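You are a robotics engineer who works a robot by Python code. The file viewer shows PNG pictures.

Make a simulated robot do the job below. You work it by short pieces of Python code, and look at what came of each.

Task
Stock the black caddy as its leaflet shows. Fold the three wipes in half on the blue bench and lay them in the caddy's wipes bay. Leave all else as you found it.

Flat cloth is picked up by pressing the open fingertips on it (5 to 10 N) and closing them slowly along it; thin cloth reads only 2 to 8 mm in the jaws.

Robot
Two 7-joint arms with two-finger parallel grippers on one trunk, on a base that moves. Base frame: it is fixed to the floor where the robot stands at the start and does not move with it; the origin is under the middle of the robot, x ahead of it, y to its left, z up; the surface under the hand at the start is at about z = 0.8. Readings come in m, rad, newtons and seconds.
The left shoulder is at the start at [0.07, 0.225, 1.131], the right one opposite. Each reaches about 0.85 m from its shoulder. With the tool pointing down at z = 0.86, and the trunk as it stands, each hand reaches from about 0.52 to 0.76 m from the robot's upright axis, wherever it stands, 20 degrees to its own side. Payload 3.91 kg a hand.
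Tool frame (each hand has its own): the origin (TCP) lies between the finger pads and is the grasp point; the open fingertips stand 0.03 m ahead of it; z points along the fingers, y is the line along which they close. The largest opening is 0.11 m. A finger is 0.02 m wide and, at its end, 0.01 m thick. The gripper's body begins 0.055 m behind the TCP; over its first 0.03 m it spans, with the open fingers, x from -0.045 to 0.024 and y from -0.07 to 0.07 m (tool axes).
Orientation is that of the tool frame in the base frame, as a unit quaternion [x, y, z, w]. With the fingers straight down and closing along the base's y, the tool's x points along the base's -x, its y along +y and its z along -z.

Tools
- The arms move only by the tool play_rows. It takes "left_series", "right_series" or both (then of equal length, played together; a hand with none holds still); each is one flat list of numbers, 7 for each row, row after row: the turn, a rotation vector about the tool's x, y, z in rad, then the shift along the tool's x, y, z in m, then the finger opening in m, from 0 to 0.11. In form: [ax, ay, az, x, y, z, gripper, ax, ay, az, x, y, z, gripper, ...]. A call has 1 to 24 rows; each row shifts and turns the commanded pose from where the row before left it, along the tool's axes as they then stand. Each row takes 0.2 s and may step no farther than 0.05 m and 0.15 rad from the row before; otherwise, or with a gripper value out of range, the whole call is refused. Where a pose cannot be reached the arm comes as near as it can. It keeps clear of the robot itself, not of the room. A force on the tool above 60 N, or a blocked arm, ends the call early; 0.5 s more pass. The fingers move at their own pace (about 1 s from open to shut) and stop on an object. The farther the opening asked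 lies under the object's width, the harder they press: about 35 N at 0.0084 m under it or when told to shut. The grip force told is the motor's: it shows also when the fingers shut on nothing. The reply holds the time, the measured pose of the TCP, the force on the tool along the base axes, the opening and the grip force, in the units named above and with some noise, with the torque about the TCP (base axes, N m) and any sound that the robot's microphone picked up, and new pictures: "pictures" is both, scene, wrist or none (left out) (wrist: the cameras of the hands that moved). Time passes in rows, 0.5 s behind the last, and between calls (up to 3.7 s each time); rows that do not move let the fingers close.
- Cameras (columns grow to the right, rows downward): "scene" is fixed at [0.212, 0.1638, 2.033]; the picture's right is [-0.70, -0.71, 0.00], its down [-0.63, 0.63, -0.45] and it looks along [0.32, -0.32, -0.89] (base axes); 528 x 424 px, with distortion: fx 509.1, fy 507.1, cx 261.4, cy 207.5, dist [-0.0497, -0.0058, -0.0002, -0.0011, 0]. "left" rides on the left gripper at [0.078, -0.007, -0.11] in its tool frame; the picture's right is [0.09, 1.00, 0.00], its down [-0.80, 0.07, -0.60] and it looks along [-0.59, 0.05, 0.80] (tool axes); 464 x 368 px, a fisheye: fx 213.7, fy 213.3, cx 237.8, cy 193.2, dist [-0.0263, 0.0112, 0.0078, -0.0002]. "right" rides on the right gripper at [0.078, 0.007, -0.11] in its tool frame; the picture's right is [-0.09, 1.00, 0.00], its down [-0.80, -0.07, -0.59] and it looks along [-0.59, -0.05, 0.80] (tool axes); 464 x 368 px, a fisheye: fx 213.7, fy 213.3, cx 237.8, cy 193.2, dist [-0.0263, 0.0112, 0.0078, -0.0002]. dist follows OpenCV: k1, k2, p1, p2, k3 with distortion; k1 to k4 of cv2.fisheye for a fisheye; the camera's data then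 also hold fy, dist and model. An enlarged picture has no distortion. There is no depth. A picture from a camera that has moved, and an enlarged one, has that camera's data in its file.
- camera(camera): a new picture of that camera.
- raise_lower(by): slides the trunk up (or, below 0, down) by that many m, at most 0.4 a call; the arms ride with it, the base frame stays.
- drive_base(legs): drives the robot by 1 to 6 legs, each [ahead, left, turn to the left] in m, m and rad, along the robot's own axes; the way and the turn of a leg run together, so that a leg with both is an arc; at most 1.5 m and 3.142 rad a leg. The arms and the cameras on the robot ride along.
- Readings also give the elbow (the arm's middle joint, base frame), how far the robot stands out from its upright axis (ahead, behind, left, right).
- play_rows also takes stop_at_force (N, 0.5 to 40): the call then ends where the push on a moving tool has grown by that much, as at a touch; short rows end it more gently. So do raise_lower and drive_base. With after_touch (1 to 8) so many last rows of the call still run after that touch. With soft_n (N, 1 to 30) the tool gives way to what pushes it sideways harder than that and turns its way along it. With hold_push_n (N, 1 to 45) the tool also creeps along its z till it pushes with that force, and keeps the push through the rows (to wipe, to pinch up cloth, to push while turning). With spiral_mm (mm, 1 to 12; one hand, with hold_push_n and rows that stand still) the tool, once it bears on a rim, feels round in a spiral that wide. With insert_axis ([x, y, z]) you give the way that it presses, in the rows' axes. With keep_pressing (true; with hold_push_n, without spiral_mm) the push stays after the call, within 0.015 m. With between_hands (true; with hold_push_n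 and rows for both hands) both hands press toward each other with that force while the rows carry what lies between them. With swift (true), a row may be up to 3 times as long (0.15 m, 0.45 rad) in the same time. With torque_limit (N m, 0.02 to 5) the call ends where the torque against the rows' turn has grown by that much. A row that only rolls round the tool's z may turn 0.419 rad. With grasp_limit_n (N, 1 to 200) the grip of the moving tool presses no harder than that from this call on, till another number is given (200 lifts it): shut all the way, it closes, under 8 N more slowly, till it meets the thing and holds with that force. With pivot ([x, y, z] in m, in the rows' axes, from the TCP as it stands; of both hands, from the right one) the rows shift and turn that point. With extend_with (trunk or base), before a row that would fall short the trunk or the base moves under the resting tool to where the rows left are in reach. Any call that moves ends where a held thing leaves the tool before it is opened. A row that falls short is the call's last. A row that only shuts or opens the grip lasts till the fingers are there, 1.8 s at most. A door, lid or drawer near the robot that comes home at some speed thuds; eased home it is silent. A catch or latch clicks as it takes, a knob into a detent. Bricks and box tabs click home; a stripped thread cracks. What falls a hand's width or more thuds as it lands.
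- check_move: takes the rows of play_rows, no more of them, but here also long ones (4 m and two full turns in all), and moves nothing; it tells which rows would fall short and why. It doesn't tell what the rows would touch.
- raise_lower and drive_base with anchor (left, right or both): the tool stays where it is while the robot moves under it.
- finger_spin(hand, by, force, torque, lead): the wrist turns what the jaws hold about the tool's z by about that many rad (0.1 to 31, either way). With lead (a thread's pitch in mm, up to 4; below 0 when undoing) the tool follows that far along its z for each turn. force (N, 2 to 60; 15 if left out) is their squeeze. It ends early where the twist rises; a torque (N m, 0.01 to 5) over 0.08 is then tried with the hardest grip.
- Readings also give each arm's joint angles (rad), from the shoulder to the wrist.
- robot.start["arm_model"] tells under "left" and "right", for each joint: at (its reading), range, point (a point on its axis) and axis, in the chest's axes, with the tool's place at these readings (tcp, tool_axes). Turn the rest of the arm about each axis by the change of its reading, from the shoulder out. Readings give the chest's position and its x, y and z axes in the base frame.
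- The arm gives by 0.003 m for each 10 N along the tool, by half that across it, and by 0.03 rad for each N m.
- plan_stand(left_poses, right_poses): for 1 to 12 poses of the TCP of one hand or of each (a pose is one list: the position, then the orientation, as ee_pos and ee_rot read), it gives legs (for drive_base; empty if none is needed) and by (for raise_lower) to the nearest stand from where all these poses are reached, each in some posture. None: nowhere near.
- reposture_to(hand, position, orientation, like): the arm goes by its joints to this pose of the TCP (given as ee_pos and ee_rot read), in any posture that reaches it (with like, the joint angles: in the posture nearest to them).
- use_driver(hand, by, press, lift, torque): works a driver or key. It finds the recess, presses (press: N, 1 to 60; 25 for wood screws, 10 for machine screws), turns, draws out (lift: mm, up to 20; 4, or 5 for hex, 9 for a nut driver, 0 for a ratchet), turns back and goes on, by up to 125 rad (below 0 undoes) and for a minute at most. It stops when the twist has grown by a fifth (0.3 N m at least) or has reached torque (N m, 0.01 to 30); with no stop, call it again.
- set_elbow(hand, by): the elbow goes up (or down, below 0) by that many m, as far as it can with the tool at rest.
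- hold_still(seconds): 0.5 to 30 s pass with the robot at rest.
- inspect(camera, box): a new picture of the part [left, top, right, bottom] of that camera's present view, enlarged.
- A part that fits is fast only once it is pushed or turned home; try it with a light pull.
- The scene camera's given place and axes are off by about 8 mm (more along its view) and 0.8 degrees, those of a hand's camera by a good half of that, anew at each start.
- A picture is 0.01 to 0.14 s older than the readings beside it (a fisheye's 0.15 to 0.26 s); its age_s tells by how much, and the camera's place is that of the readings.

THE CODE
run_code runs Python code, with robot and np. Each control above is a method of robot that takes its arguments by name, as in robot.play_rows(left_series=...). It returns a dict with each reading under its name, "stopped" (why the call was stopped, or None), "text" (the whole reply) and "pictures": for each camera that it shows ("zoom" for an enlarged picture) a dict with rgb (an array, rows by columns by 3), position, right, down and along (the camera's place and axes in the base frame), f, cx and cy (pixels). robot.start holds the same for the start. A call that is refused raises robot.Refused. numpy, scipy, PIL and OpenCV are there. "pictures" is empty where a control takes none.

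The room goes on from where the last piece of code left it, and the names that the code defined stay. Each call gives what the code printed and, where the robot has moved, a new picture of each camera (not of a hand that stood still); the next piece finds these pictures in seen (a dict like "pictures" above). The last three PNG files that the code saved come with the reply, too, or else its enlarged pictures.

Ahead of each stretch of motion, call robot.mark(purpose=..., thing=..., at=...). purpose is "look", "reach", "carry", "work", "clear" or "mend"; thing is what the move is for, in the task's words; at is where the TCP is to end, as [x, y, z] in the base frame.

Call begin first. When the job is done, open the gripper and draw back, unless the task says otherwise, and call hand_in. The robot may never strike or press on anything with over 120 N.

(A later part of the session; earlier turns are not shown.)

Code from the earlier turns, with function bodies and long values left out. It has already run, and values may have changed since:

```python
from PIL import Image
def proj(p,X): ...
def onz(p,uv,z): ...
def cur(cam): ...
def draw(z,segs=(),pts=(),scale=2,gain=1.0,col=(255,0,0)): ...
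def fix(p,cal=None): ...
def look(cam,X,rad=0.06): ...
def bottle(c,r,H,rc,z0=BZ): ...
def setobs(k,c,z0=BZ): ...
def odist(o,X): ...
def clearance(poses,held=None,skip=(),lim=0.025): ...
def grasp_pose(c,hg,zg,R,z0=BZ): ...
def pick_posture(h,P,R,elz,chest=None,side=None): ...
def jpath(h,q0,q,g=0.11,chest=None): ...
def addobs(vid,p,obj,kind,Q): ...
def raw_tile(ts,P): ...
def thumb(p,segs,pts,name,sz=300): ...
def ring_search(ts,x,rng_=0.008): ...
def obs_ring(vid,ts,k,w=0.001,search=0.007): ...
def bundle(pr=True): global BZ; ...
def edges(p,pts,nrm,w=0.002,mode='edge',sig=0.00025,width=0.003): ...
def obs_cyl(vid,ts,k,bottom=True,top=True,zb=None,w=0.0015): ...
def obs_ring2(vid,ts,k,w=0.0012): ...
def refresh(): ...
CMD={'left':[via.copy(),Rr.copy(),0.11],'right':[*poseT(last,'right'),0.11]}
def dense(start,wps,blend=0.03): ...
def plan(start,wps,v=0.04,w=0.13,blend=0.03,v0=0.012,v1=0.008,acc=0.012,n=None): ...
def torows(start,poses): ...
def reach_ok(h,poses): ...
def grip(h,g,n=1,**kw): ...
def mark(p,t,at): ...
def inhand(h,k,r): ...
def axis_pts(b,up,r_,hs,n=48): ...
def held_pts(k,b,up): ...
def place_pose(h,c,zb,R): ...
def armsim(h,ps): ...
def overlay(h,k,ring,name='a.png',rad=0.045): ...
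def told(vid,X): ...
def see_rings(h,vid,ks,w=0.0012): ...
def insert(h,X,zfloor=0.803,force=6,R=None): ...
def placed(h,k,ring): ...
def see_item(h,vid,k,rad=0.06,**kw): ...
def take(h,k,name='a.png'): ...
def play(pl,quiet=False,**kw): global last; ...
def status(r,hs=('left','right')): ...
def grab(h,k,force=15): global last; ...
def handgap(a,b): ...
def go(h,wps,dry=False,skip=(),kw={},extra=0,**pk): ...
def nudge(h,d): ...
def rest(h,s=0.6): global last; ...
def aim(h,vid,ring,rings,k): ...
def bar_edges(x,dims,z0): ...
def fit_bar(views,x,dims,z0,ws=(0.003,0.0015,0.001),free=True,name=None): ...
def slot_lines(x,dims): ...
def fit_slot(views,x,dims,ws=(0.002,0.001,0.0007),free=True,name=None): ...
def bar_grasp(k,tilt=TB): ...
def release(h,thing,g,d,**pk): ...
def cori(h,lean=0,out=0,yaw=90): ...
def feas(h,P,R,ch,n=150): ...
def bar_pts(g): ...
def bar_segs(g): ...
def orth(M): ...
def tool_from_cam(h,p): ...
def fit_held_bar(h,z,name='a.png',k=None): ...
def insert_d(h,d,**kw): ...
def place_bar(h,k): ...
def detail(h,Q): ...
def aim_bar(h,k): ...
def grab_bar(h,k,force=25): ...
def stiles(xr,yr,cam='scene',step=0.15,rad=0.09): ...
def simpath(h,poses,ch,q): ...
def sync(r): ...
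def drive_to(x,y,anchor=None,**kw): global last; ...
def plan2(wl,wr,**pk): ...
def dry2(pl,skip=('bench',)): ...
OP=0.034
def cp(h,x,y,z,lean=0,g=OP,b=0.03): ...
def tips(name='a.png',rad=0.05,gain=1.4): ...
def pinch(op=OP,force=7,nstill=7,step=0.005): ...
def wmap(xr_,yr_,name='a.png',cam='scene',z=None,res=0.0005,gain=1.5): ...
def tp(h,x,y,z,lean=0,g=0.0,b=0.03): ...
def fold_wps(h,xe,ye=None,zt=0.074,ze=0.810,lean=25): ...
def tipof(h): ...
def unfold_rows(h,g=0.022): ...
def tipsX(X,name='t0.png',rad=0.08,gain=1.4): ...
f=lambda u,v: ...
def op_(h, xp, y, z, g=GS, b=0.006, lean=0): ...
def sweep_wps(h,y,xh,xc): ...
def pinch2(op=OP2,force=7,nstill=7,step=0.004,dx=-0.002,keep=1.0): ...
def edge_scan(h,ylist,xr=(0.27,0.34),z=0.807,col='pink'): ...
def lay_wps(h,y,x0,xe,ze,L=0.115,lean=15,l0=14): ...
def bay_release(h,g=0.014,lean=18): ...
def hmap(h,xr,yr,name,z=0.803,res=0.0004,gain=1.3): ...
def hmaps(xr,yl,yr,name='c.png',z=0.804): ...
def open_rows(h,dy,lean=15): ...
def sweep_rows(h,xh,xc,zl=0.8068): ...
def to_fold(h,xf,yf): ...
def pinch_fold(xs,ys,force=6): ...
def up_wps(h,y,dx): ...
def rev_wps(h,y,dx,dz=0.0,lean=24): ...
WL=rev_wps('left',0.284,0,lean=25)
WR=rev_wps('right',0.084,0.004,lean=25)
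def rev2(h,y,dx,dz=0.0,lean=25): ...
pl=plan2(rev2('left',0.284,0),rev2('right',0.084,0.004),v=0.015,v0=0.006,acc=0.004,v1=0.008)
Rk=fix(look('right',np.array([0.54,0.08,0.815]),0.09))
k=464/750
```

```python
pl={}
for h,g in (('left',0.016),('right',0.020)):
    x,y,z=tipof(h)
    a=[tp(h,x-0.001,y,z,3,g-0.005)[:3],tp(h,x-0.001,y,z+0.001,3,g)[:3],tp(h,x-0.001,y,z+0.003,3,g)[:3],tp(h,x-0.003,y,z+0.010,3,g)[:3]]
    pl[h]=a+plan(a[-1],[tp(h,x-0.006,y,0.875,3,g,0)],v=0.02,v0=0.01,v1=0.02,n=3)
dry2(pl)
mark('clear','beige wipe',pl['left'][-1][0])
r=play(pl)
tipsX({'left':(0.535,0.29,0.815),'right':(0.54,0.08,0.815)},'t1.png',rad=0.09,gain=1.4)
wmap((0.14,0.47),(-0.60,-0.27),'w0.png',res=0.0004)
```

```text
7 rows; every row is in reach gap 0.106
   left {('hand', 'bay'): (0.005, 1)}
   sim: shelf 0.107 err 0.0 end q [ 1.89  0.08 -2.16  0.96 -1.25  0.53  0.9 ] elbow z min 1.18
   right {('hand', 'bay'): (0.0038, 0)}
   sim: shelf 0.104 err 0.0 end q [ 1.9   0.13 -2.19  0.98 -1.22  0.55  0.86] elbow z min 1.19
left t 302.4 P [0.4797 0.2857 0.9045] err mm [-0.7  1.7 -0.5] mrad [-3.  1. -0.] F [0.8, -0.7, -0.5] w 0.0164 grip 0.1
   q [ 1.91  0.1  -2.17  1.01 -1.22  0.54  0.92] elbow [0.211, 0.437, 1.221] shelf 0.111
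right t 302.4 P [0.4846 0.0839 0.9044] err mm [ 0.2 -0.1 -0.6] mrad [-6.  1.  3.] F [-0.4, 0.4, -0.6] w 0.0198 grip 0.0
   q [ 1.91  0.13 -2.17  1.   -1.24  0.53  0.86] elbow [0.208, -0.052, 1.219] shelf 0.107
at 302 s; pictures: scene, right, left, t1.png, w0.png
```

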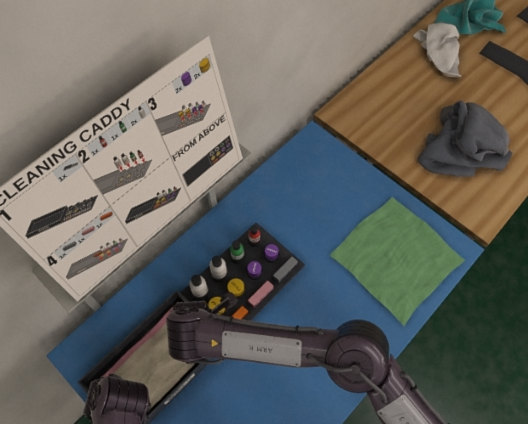

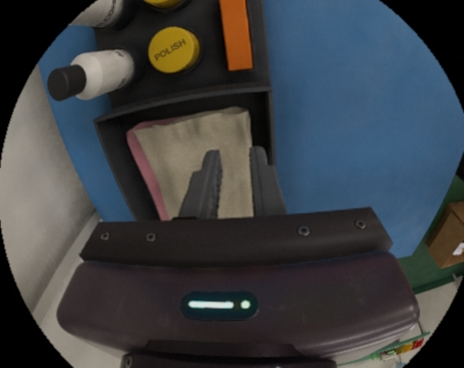

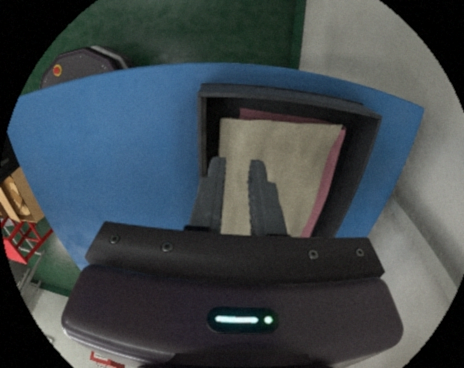

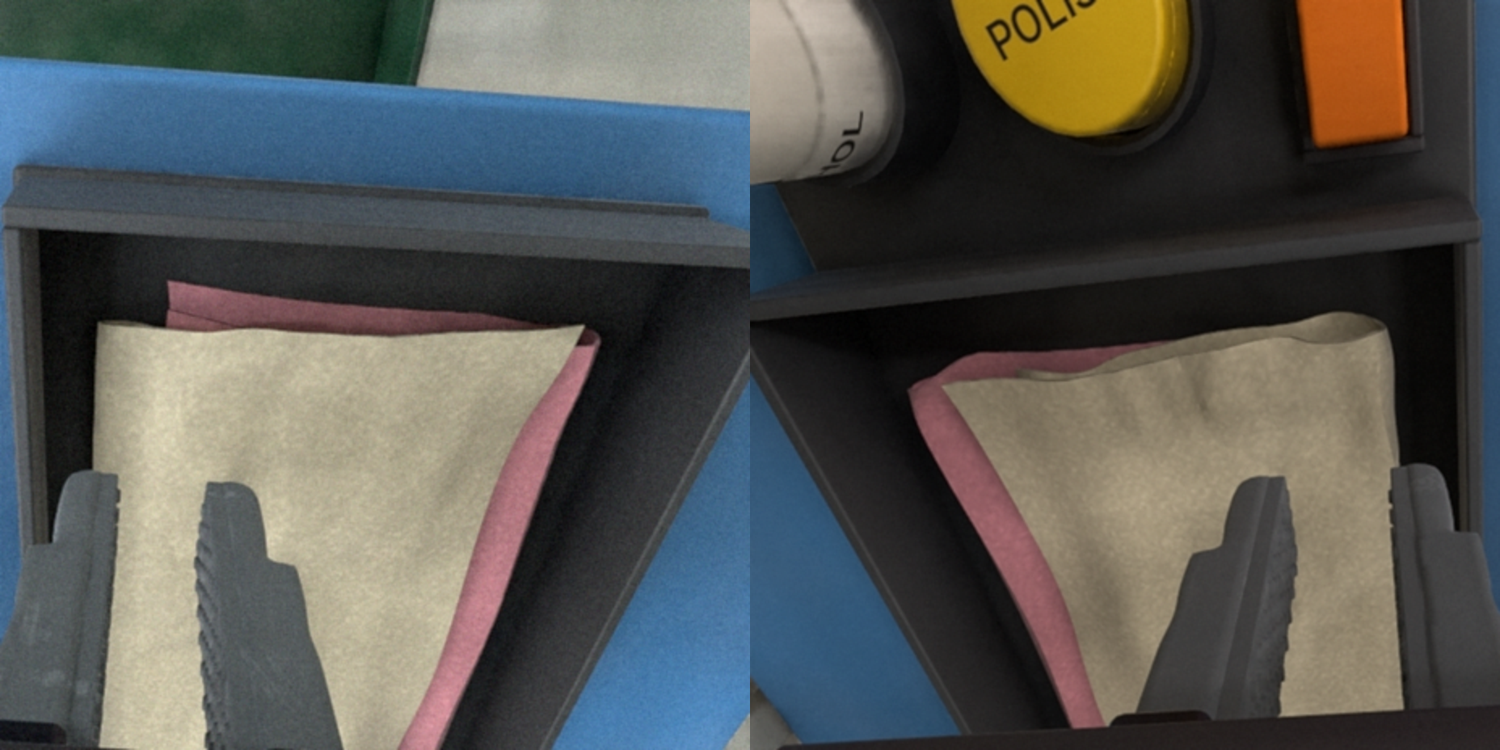

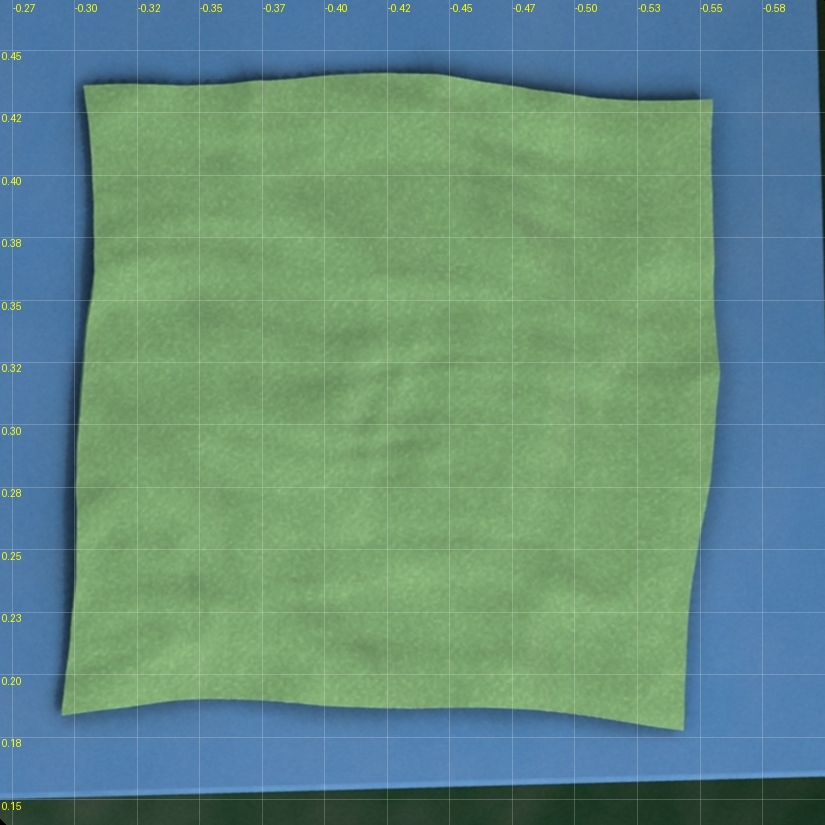

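```python
ims=[]
for h,box in (('left',[0,150,150,368]),('right',[320,130,464,368])):
    z=robot.inspect(camera=h,box=box)['pictures']['zoom']; z['cam']=h; z=fix(z)
    segs=[]
    for y in (0.198,-0.1177,-0.43):
        t=np.linspace(0,2*np.pi,40); segs.append(np.c_[-0.146+0.27*np.cos(t),y+0.27*np.sin(t),0*t])
    I=draw(z,segs,gain=1.6,scale=2); I.save(f'f_{h}.png')
    print(h,I.size)
p=cur('scene'); p['cam']='scene'; p=fix(p)
t=np.linspace(0,2*np.pi,40); I=draw(p,[np.c_[-0.146+0.27*np.cos(t),-0.43+0.27*np.sin(t),0*t],np.c_[-0.146+0.27*np.cos(t),-0.43+0.27*np.sin(t),0*t+0.3]],gain=2.0); I.save('s.png')
```

```text
left (928, 928)
right (928, 928)
at 302 s; pictures: f_left.png, f_right.png, s.png
```

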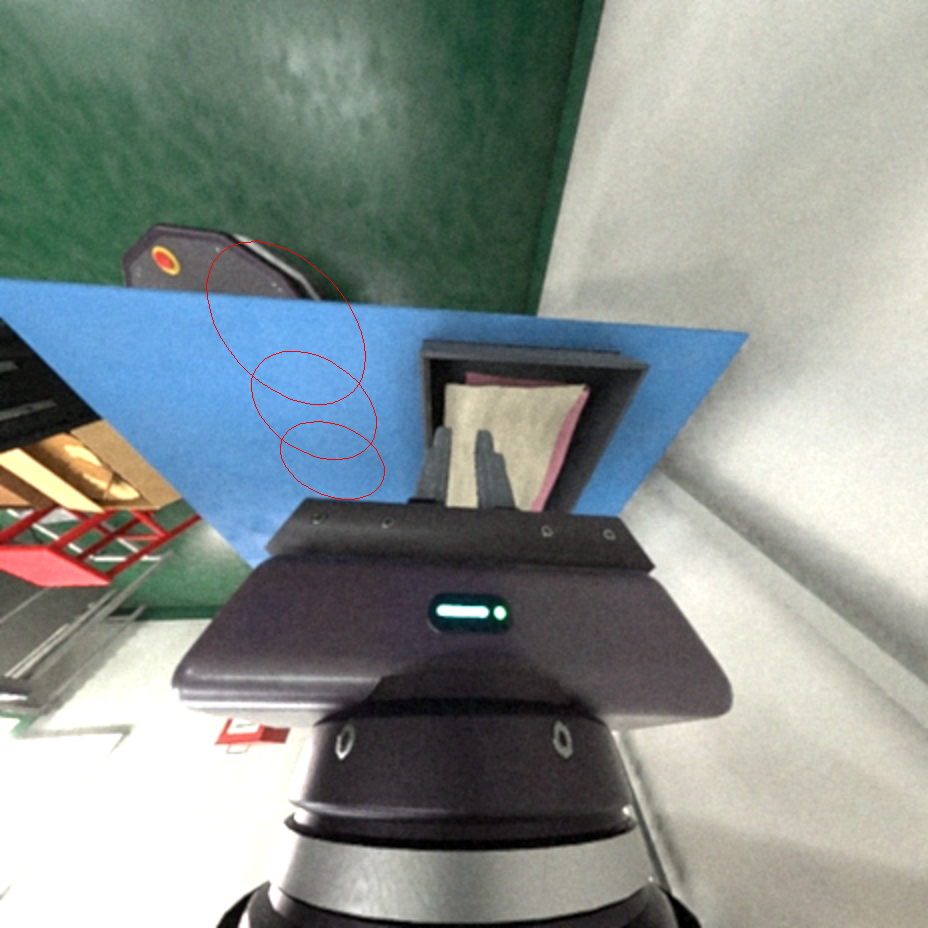

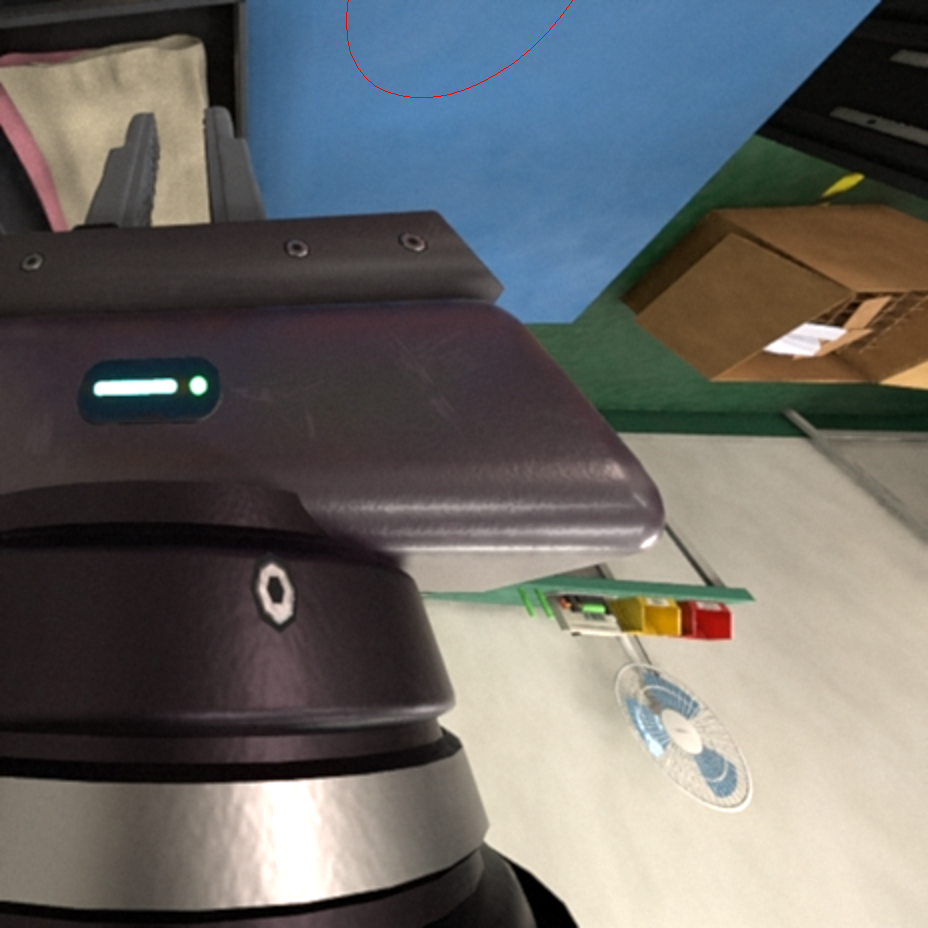

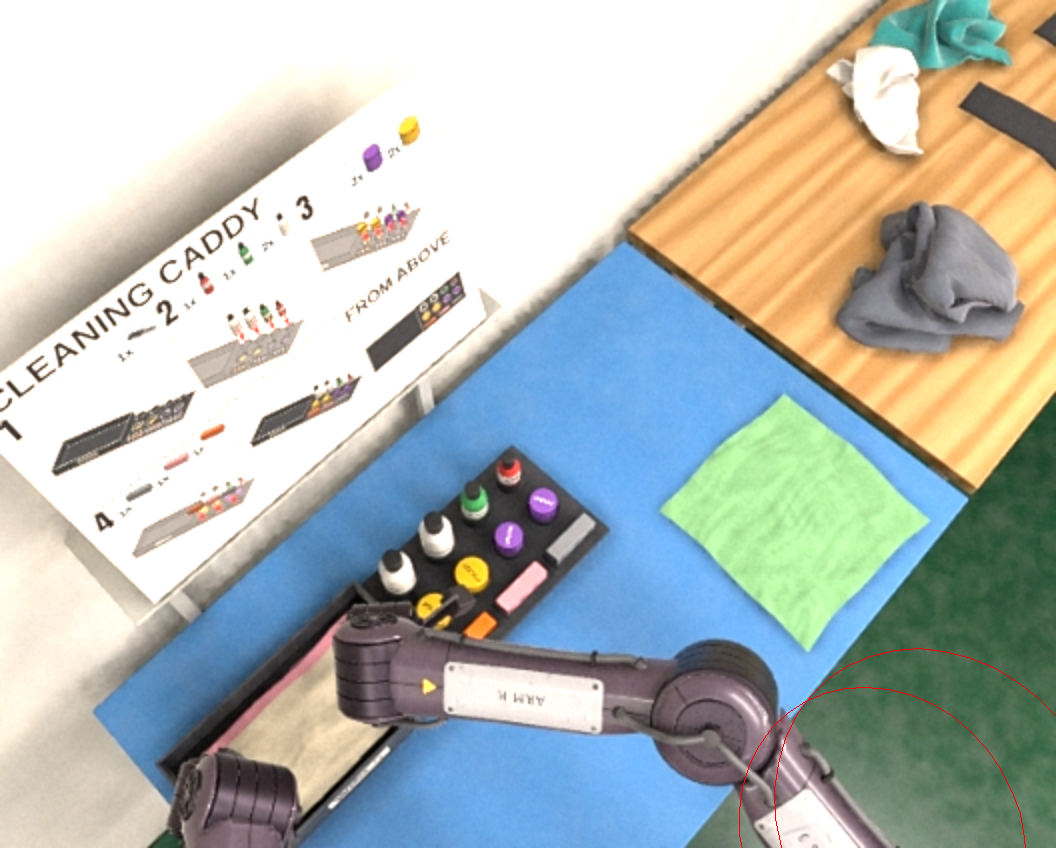

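```python
DY=-0.6275
tg={'left':(0.412,-0.332),'right':(0.406,-0.527)}
pl=plan2([tp('left',0.412,-0.332-DY,0.878,0,OP,0)],[tp('right',0.406,-0.527-DY,0.878,0,OP,0)],v=0.03,v0=0.012)
mark('reach','green wipe',[0.412,-0.332,0.852])
r=play(pl,quiet=True)
r=drive_to(-0.1463,0.1979+DY)
if not r['stopped']:
    pl=plan2(*[[tp(h,*tg[h],0.820,0,OP,0)] for h in ('left','right')],v=0.025)
    r=play(pl)
    tipsX({'left':(0.425,-0.32,0.803),'right':(0.42,-0.54,0.803)},'t1.png',rad=0.05)
    wmap((0.42,0.66),(0.0,0.37),'w0.png',res=0.0004,z=0.817)
```

```text
left t 308.0 P [ 0.4123 -0.3291  0.9073] err mm [0. 0. 0.] mrad [0. 0. 0.] F [0.7, -0.8, -0.9] w 0.0322 grip 0.2
   q [ 1.97  0.3  -2.06  1.39 -1.27  0.43  1.07] elbow [0.2, -0.131, 1.235] shelf 0.210
right t 308.0 P [ 0.4067 -0.5255  0.9076] err mm [0. 0. 0.] mrad [0. 0. 0.] F [-0.5, -2.9, -0.4] w 0.0338 grip 0.2
   q [ 1.97  0.29 -2.06  1.4  -1.27  0.43  1.07] elbow [0.194, -0.723, 1.236] shelf 0.317
base [-0.1454, -0.4254, -0.013] chest [-0.1399, -0.4247, 1.1309] [0.61, 0.26, 0.38, 0.37]
left t 309.9 P [ 0.4129 -0.3326  0.8511] err mm [ 0.9 -0.6  1.1] mrad [ 0. -6. -6.] F [-0.9, -0.5, -0.4] w 0.0322 grip 0.1
   q [ 1.86  0.29 -2.08  1.37 -1.2   0.34  1.08] elbow [0.211, -0.135, 1.204] shelf 0.215
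right t 309.9 P [ 0.4058 -0.5262  0.8501] err mm [-0.2  0.8  0.1] mrad [-6. -3. -3.] F [-0.1, 0.9, 0.2] w 0.0338 grip 0.1
   q [ 1.86  0.28 -2.08  1.38 -1.2   0.34  1.09] elbow [0.205, -0.722, 1.205] shelf 0.327
at 310 s; pictures: scene, right, left, t1.png, w0.png
```

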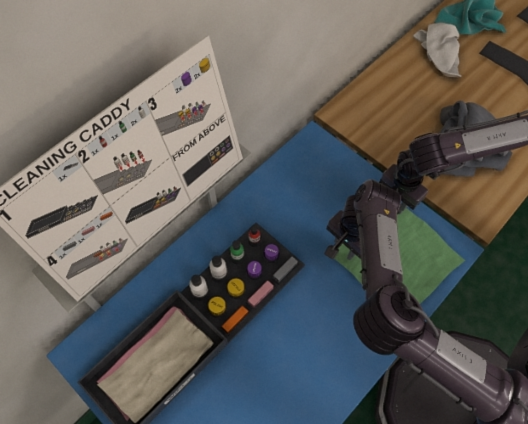

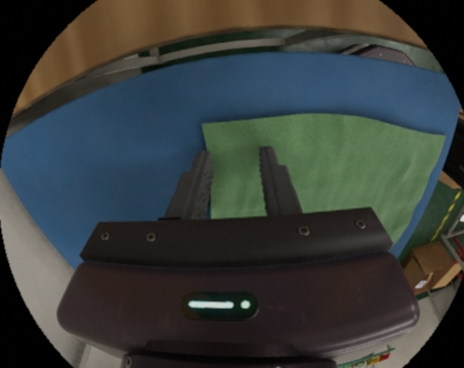

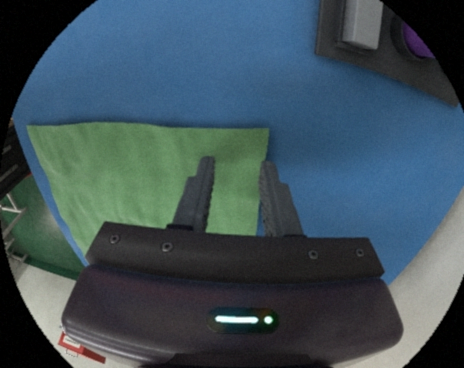

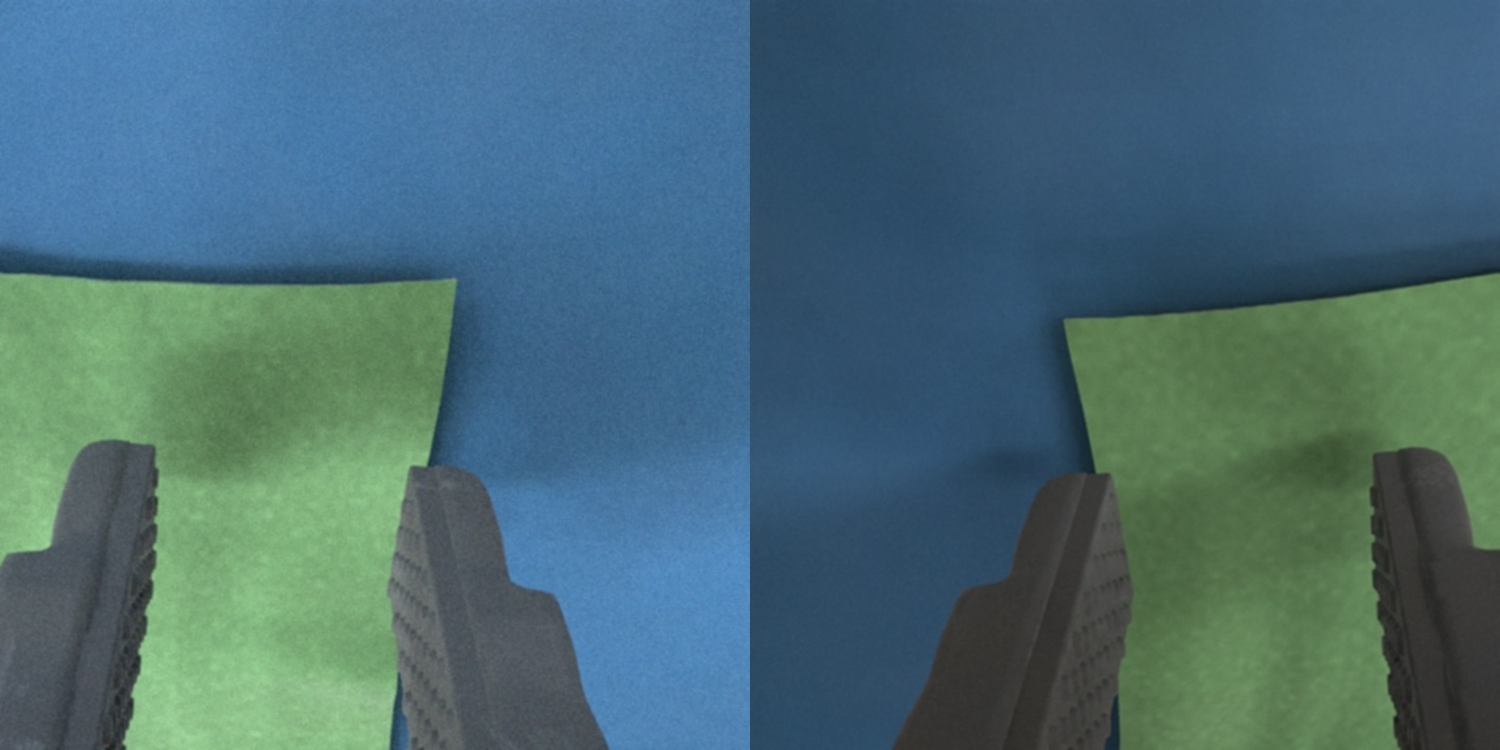

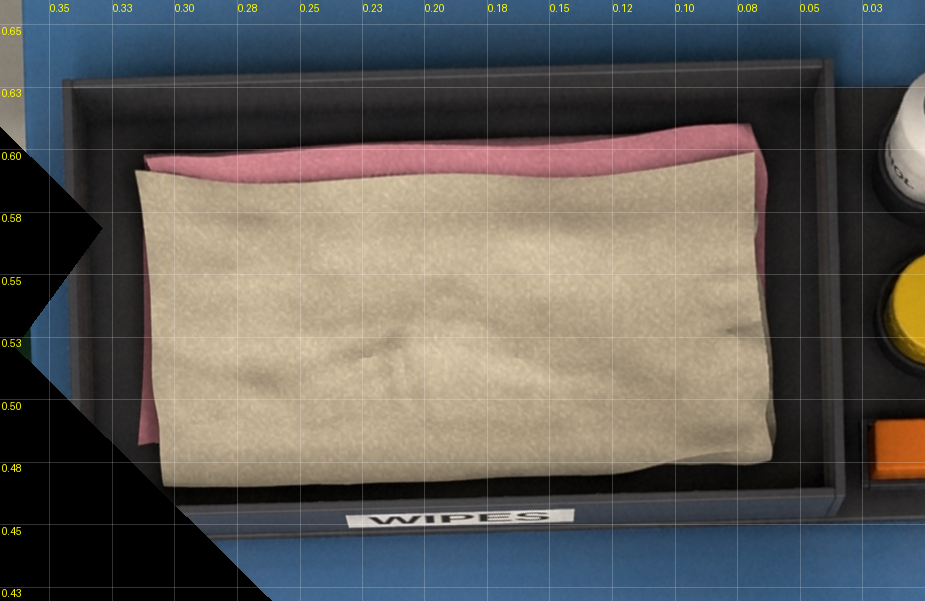

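```python
def edge_scan2(h,ylist,xr,z=0.804):
    zz=fix(look(h,np.array([np.mean(xr),np.mean(ylist),z]),0.05)); out=[]
    from scipy.ndimage import map_coordinates
    xs=np.arange(xr[0],xr[1],0.0002)
    for y in ylist:
        uv=proj(zz,np.c_[xs,np.full_like(xs,y),np.full_like(xs,z)])
        c=np.stack([map_coordinates(zz['rgb'][...,k].astype(float),[uv[:,1],uv[:,0]],order=1) for k in range(3)],1)
        m=(c[:,1]-c[:,2])/(c.sum(1)+1)>0.03
        i=np.where(m[1:]!=m[:-1])[0]; out.append((y,[round(float(xs[k]),4) for k in i][:3]))
    return out
eL=edge_scan2('left',[-0.31,-0.318,-0.325],(0.41,0.46)); eR=edge_scan2('right',[-0.55,-0.542,-0.534],(0.405,0.455)); print(eL,eR)
xl,xr_=eL[-1][1][0],eR[-1][1][0]
if abs(xl-0.4363)<0.003 and abs(xr_-0.430)<0.003:
    pl={h:plan(CMD[h],[tp(h,x-0.007-OP/2,y,0.8075,0,OP,0)],n=2) for h,x,y in (('left',xl-0.0005,-0.332),('right',xr_,-0.527))}
    mark('reach','green wipe',[0.412,-0.332,0.832])
    r=play(pl,quiet=True); r=pinch()
    hmaps((0.13,0.47),(-0.44,-0.26),(-0.60,-0.42),z=0.803); tips('t1.png',rad=0.05); Image.open('c.png').save('d.png')
```

```text
[(-0.31, [0.4348]), (-0.318, [0.4352]), (-0.325, [0.4352])] [(-0.55, [0.4286]), (-0.542, [0.4284]), (-0.534, [0.4282])]
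left t 319.9 P [ 0.4113 -0.3329  0.8318] err mm [0. 0. 0.] mrad [ 1. -4. -3.] F [-0.6, -1.2, 5.5] w 0.0022 grip 34.9
   q [ 1.81  0.28 -2.09  1.35 -1.18  0.31  1.08] elbow [0.214, -0.138, 1.191] shelf 0.215
right t 319.9 P [ 0.4051 -0.5264  0.8317] err mm [0. 0. 0.] mrad [ 1. -1. -3.] F [0.9, 0.9, 8.2] w 0.0024 grip 11.1
   q [ 1.82  0.28 -2.09  1.36 -1.17  0.32  1.08] elbow [0.208, -0.721, 1.193] shelf 0.333
at 320 s; pictures: scene, right, left, c.png, t1.png, d.png
```

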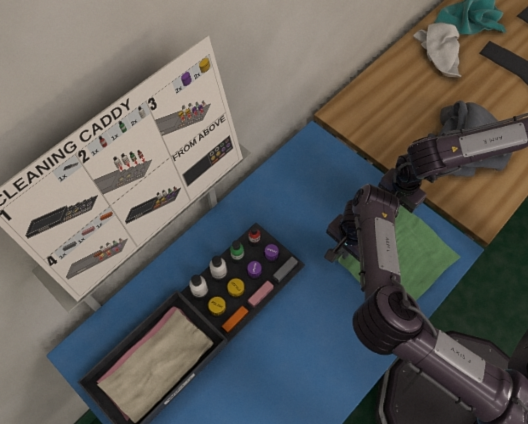

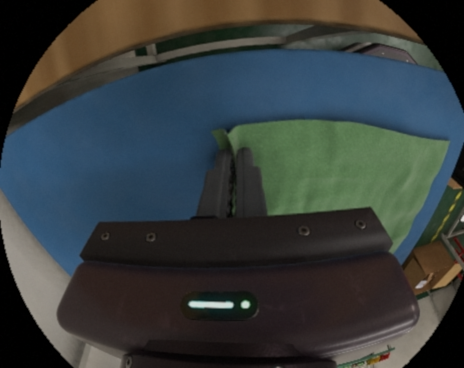

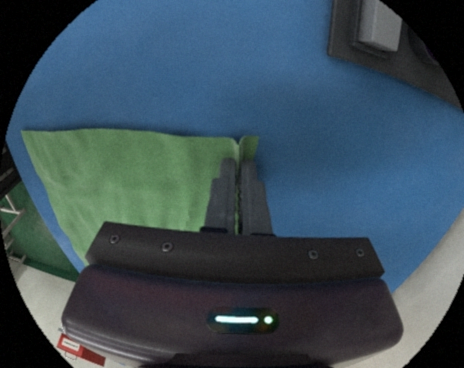

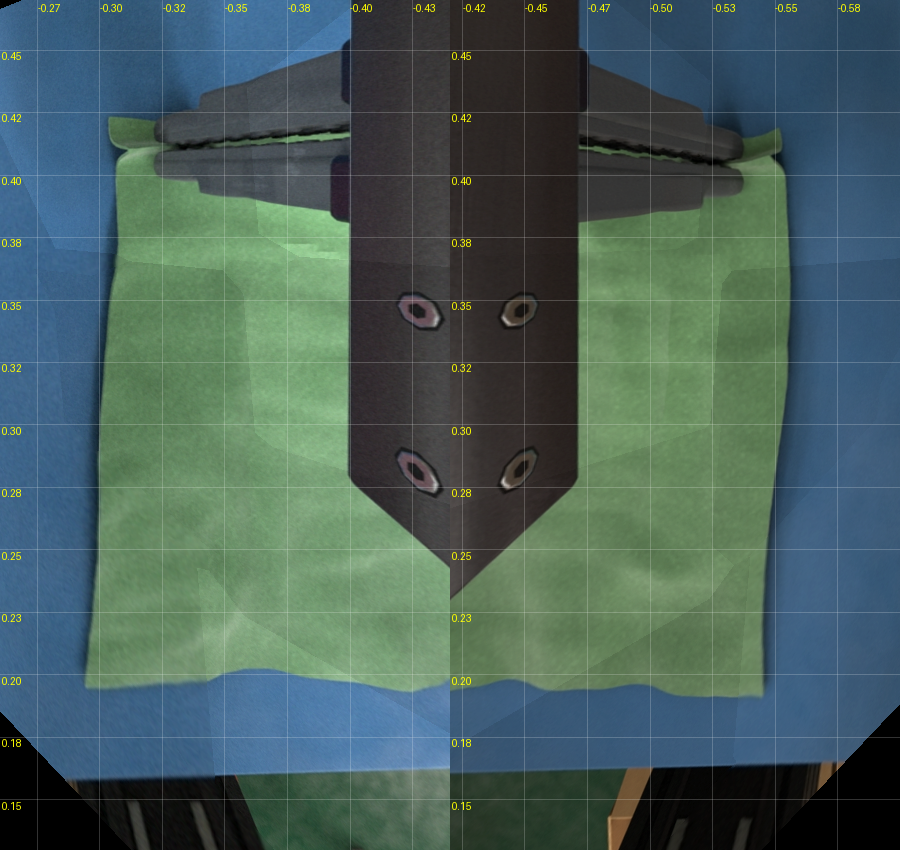

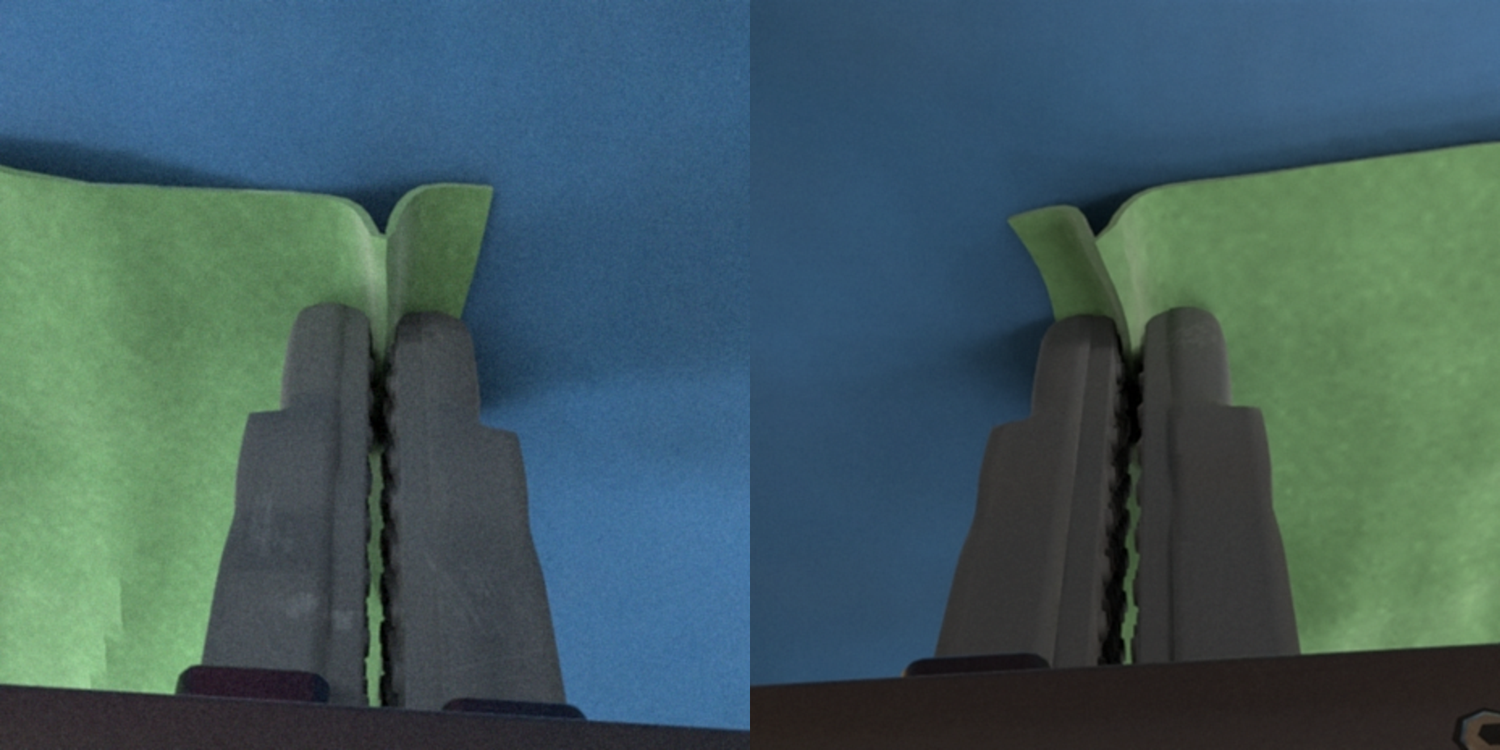

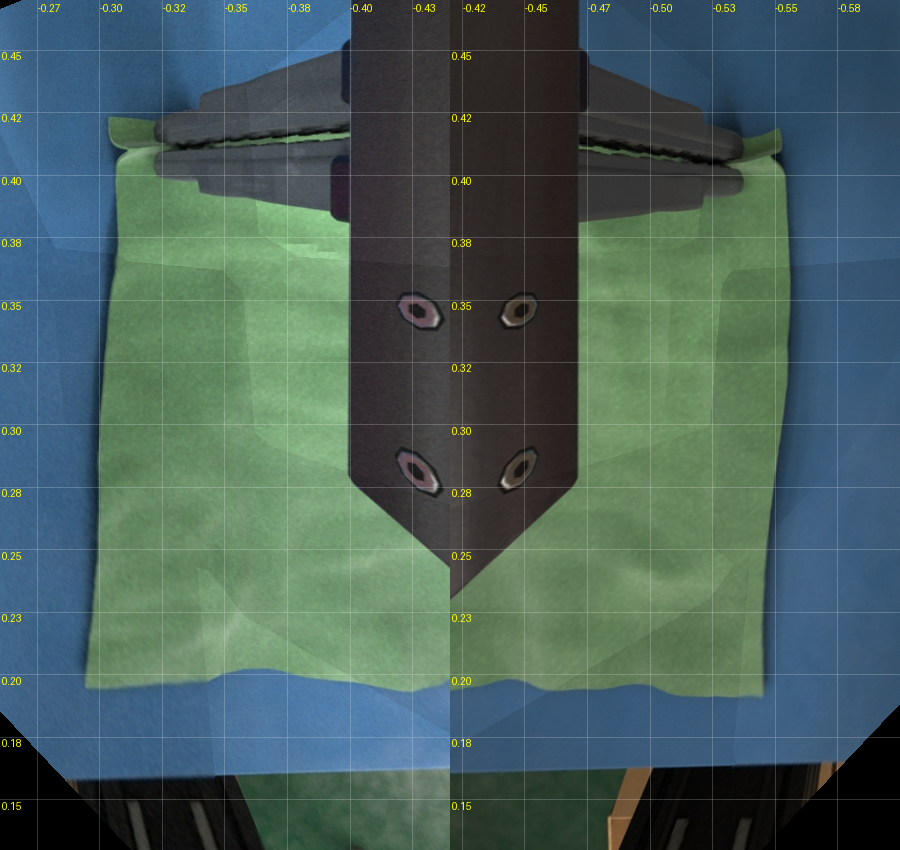

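```python
CMD['left'][0]=CMD['left'][0]+np.array([0,0,-0.0020]); CMD['right'][0]=CMD['right'][0]+np.array([0,0,-0.0030])
pl=plan2(fold_wps('left',0.227,-0.3245,ze=0.8075,lean=15),fold_wps('right',0.222,-0.518,ze=0.8075,lean=15),v=0.022,acc=0.005)
dry2(pl)
mark('work','green wipe',pl['left'][-1][0])
r=play(pl)
hmaps((0.13,0.37),(-0.44,-0.26),(-0.60,-0.42),z=0.804); tips('t1.png',rad=0.07); Image.open('c.png').save('d.png')
```

```text
14 rows; every row is in reach gap 0.100
   left {}
   sim: shelf 0.215 err 0.0 end q [ 1.89  0.53 -2.04  2.3  -1.21 -0.25  1.72] elbow z min 1.2
   right {}
   sim: shelf 0.332 err 0.0 end q [ 1.89  0.49 -2.03  2.29 -1.2  -0.24  1.74] elbow z min 1.2
left t 323.2 P [ 0.2192 -0.324   0.835 ] err mm [-0.   0.5 -1.5] mrad [ 3.  1. -4.] F [-0.6, -2.2, 0.3] w 0.002 grip 35.2
   q [ 1.88  0.55 -2.03  2.31 -1.22 -0.26  1.72] elbow [0.184, -0.064, 1.2041] shelf 0.393
right t 323.2 P [ 0.2131 -0.5187  0.8354] err mm [-1.1 -0.7 -1.1] mrad [ 3. -2. -2.] F [0.9, 0.6, 2.2] w 0.0024 grip 11.0
   q [ 1.89  0.48 -2.03  2.31 -1.2  -0.25  1.76] elbow [0.184, -0.777, 1.21] shelf 0.500
at 323 s; pictures: scene, right, left, c.png, t1.png, d.png
```

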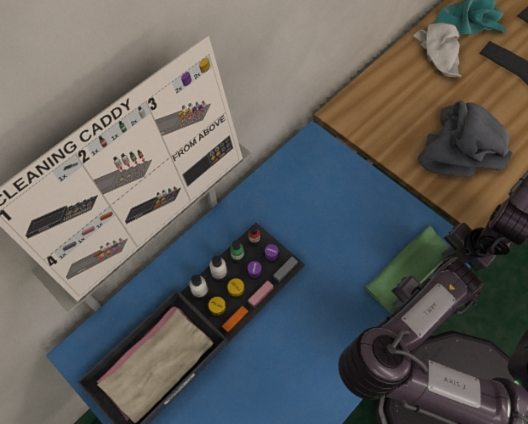

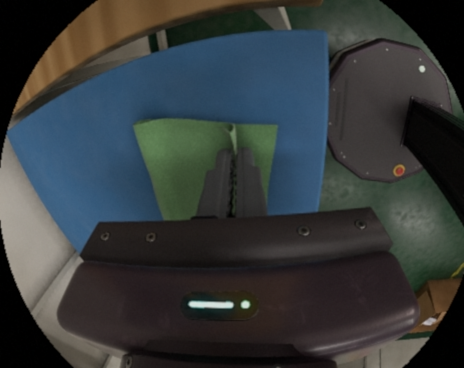

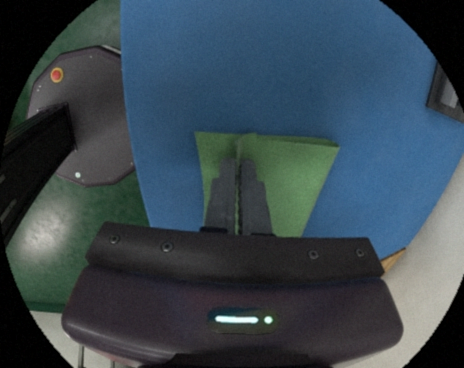

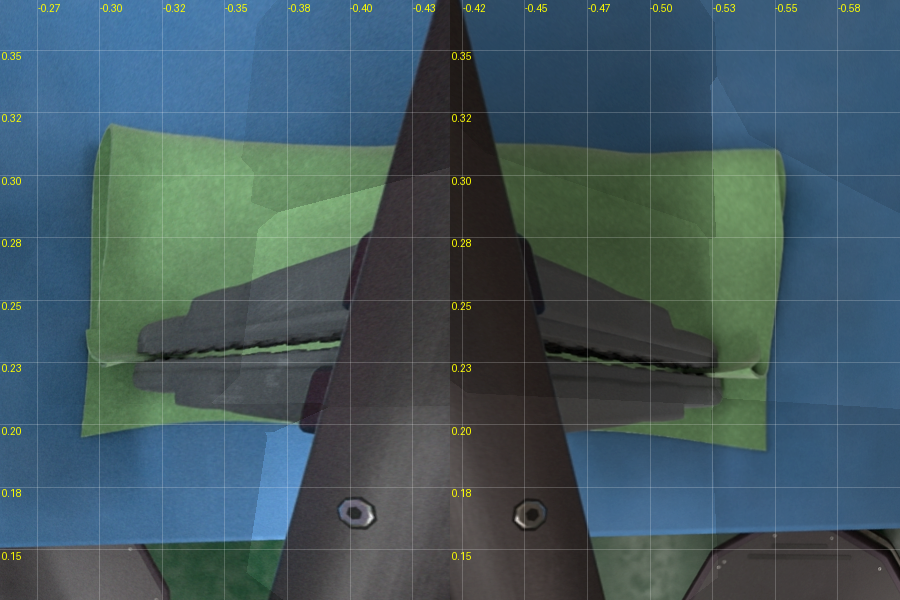

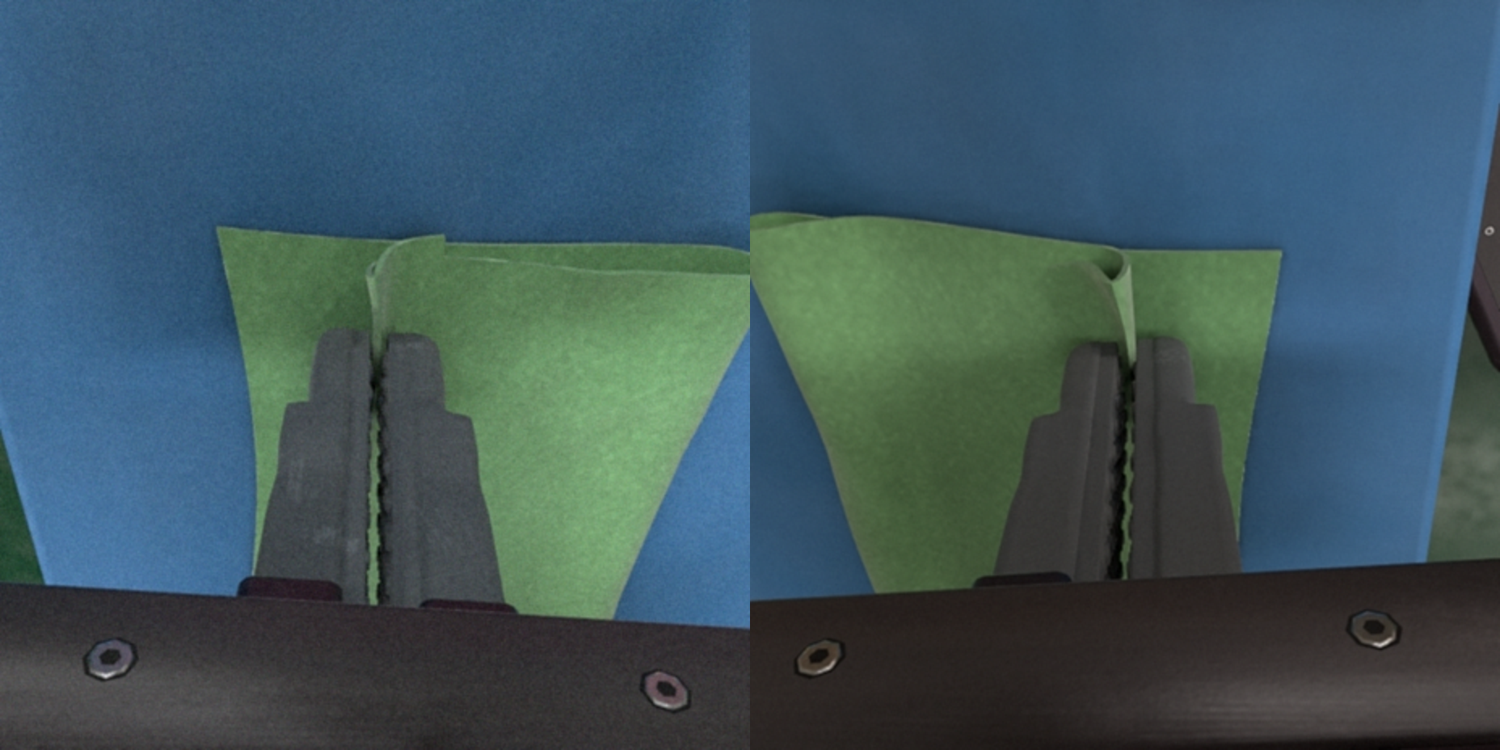

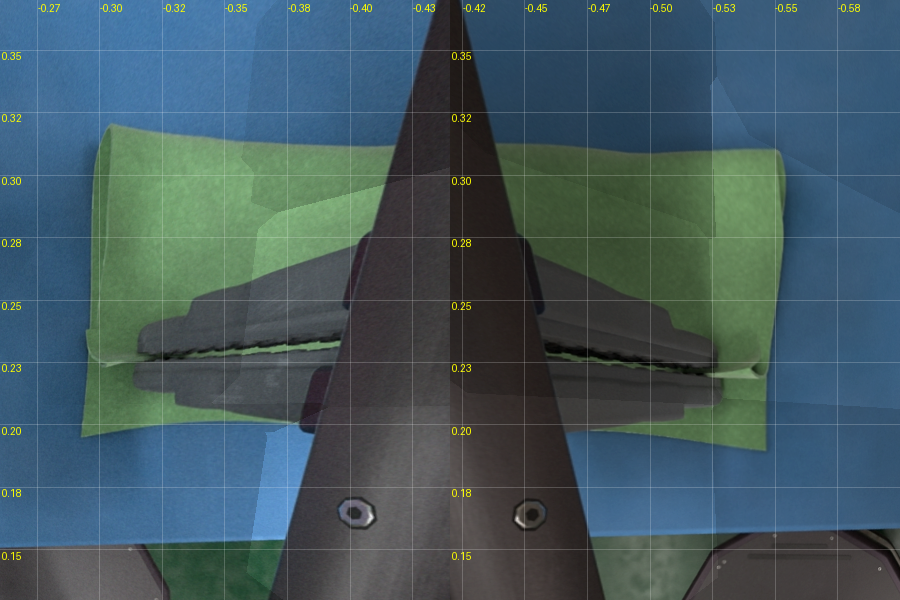

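```python
CMD['left'][0]=CMD['left'][0]+[0,0,-0.001]; CMD['right'][0]=CMD['right'][0]+[-0.0007,0,-0.0008]
pl={'left':open_rows('left',-0.018),'right':open_rows('right',0.018)}
mark('work','green wipe',pl['left'][-1][0])
r=play(pl)
hmaps((0.13,0.37),(-0.44,-0.26),(-0.60,-0.42),z=0.807); tips('t1.png',rad=0.07); Image.open('c.png').save('d.png')
```

```text
left t 324.8 P [ 0.2265 -0.3413  0.8466] err mm [-0.5  1.2  0.1] mrad [-0.  6. -3.] F [-0.5, -1.3, -0.3] w 0.0504 grip 0.0
   q [ 1.88  0.51 -1.97  2.12 -1.23  0.11  1.58] elbow [0.188, -0.073, 1.207] shelf 0.375
right t 324.8 P [ 0.2207 -0.5005  0.8463] err mm [-0.6 -0.5 -0.4] mrad [ 3. -0. -1.] F [0.3, -2.0, -0.9] w 0.0504 grip 0.1
   q [ 1.87  0.46 -1.96  2.11 -1.22  0.11  1.61] elbow [0.188, -0.77, 1.207] shelf 0.449
at 325 s; pictures: scene, right, left, c.png, t1.png, d.png
```

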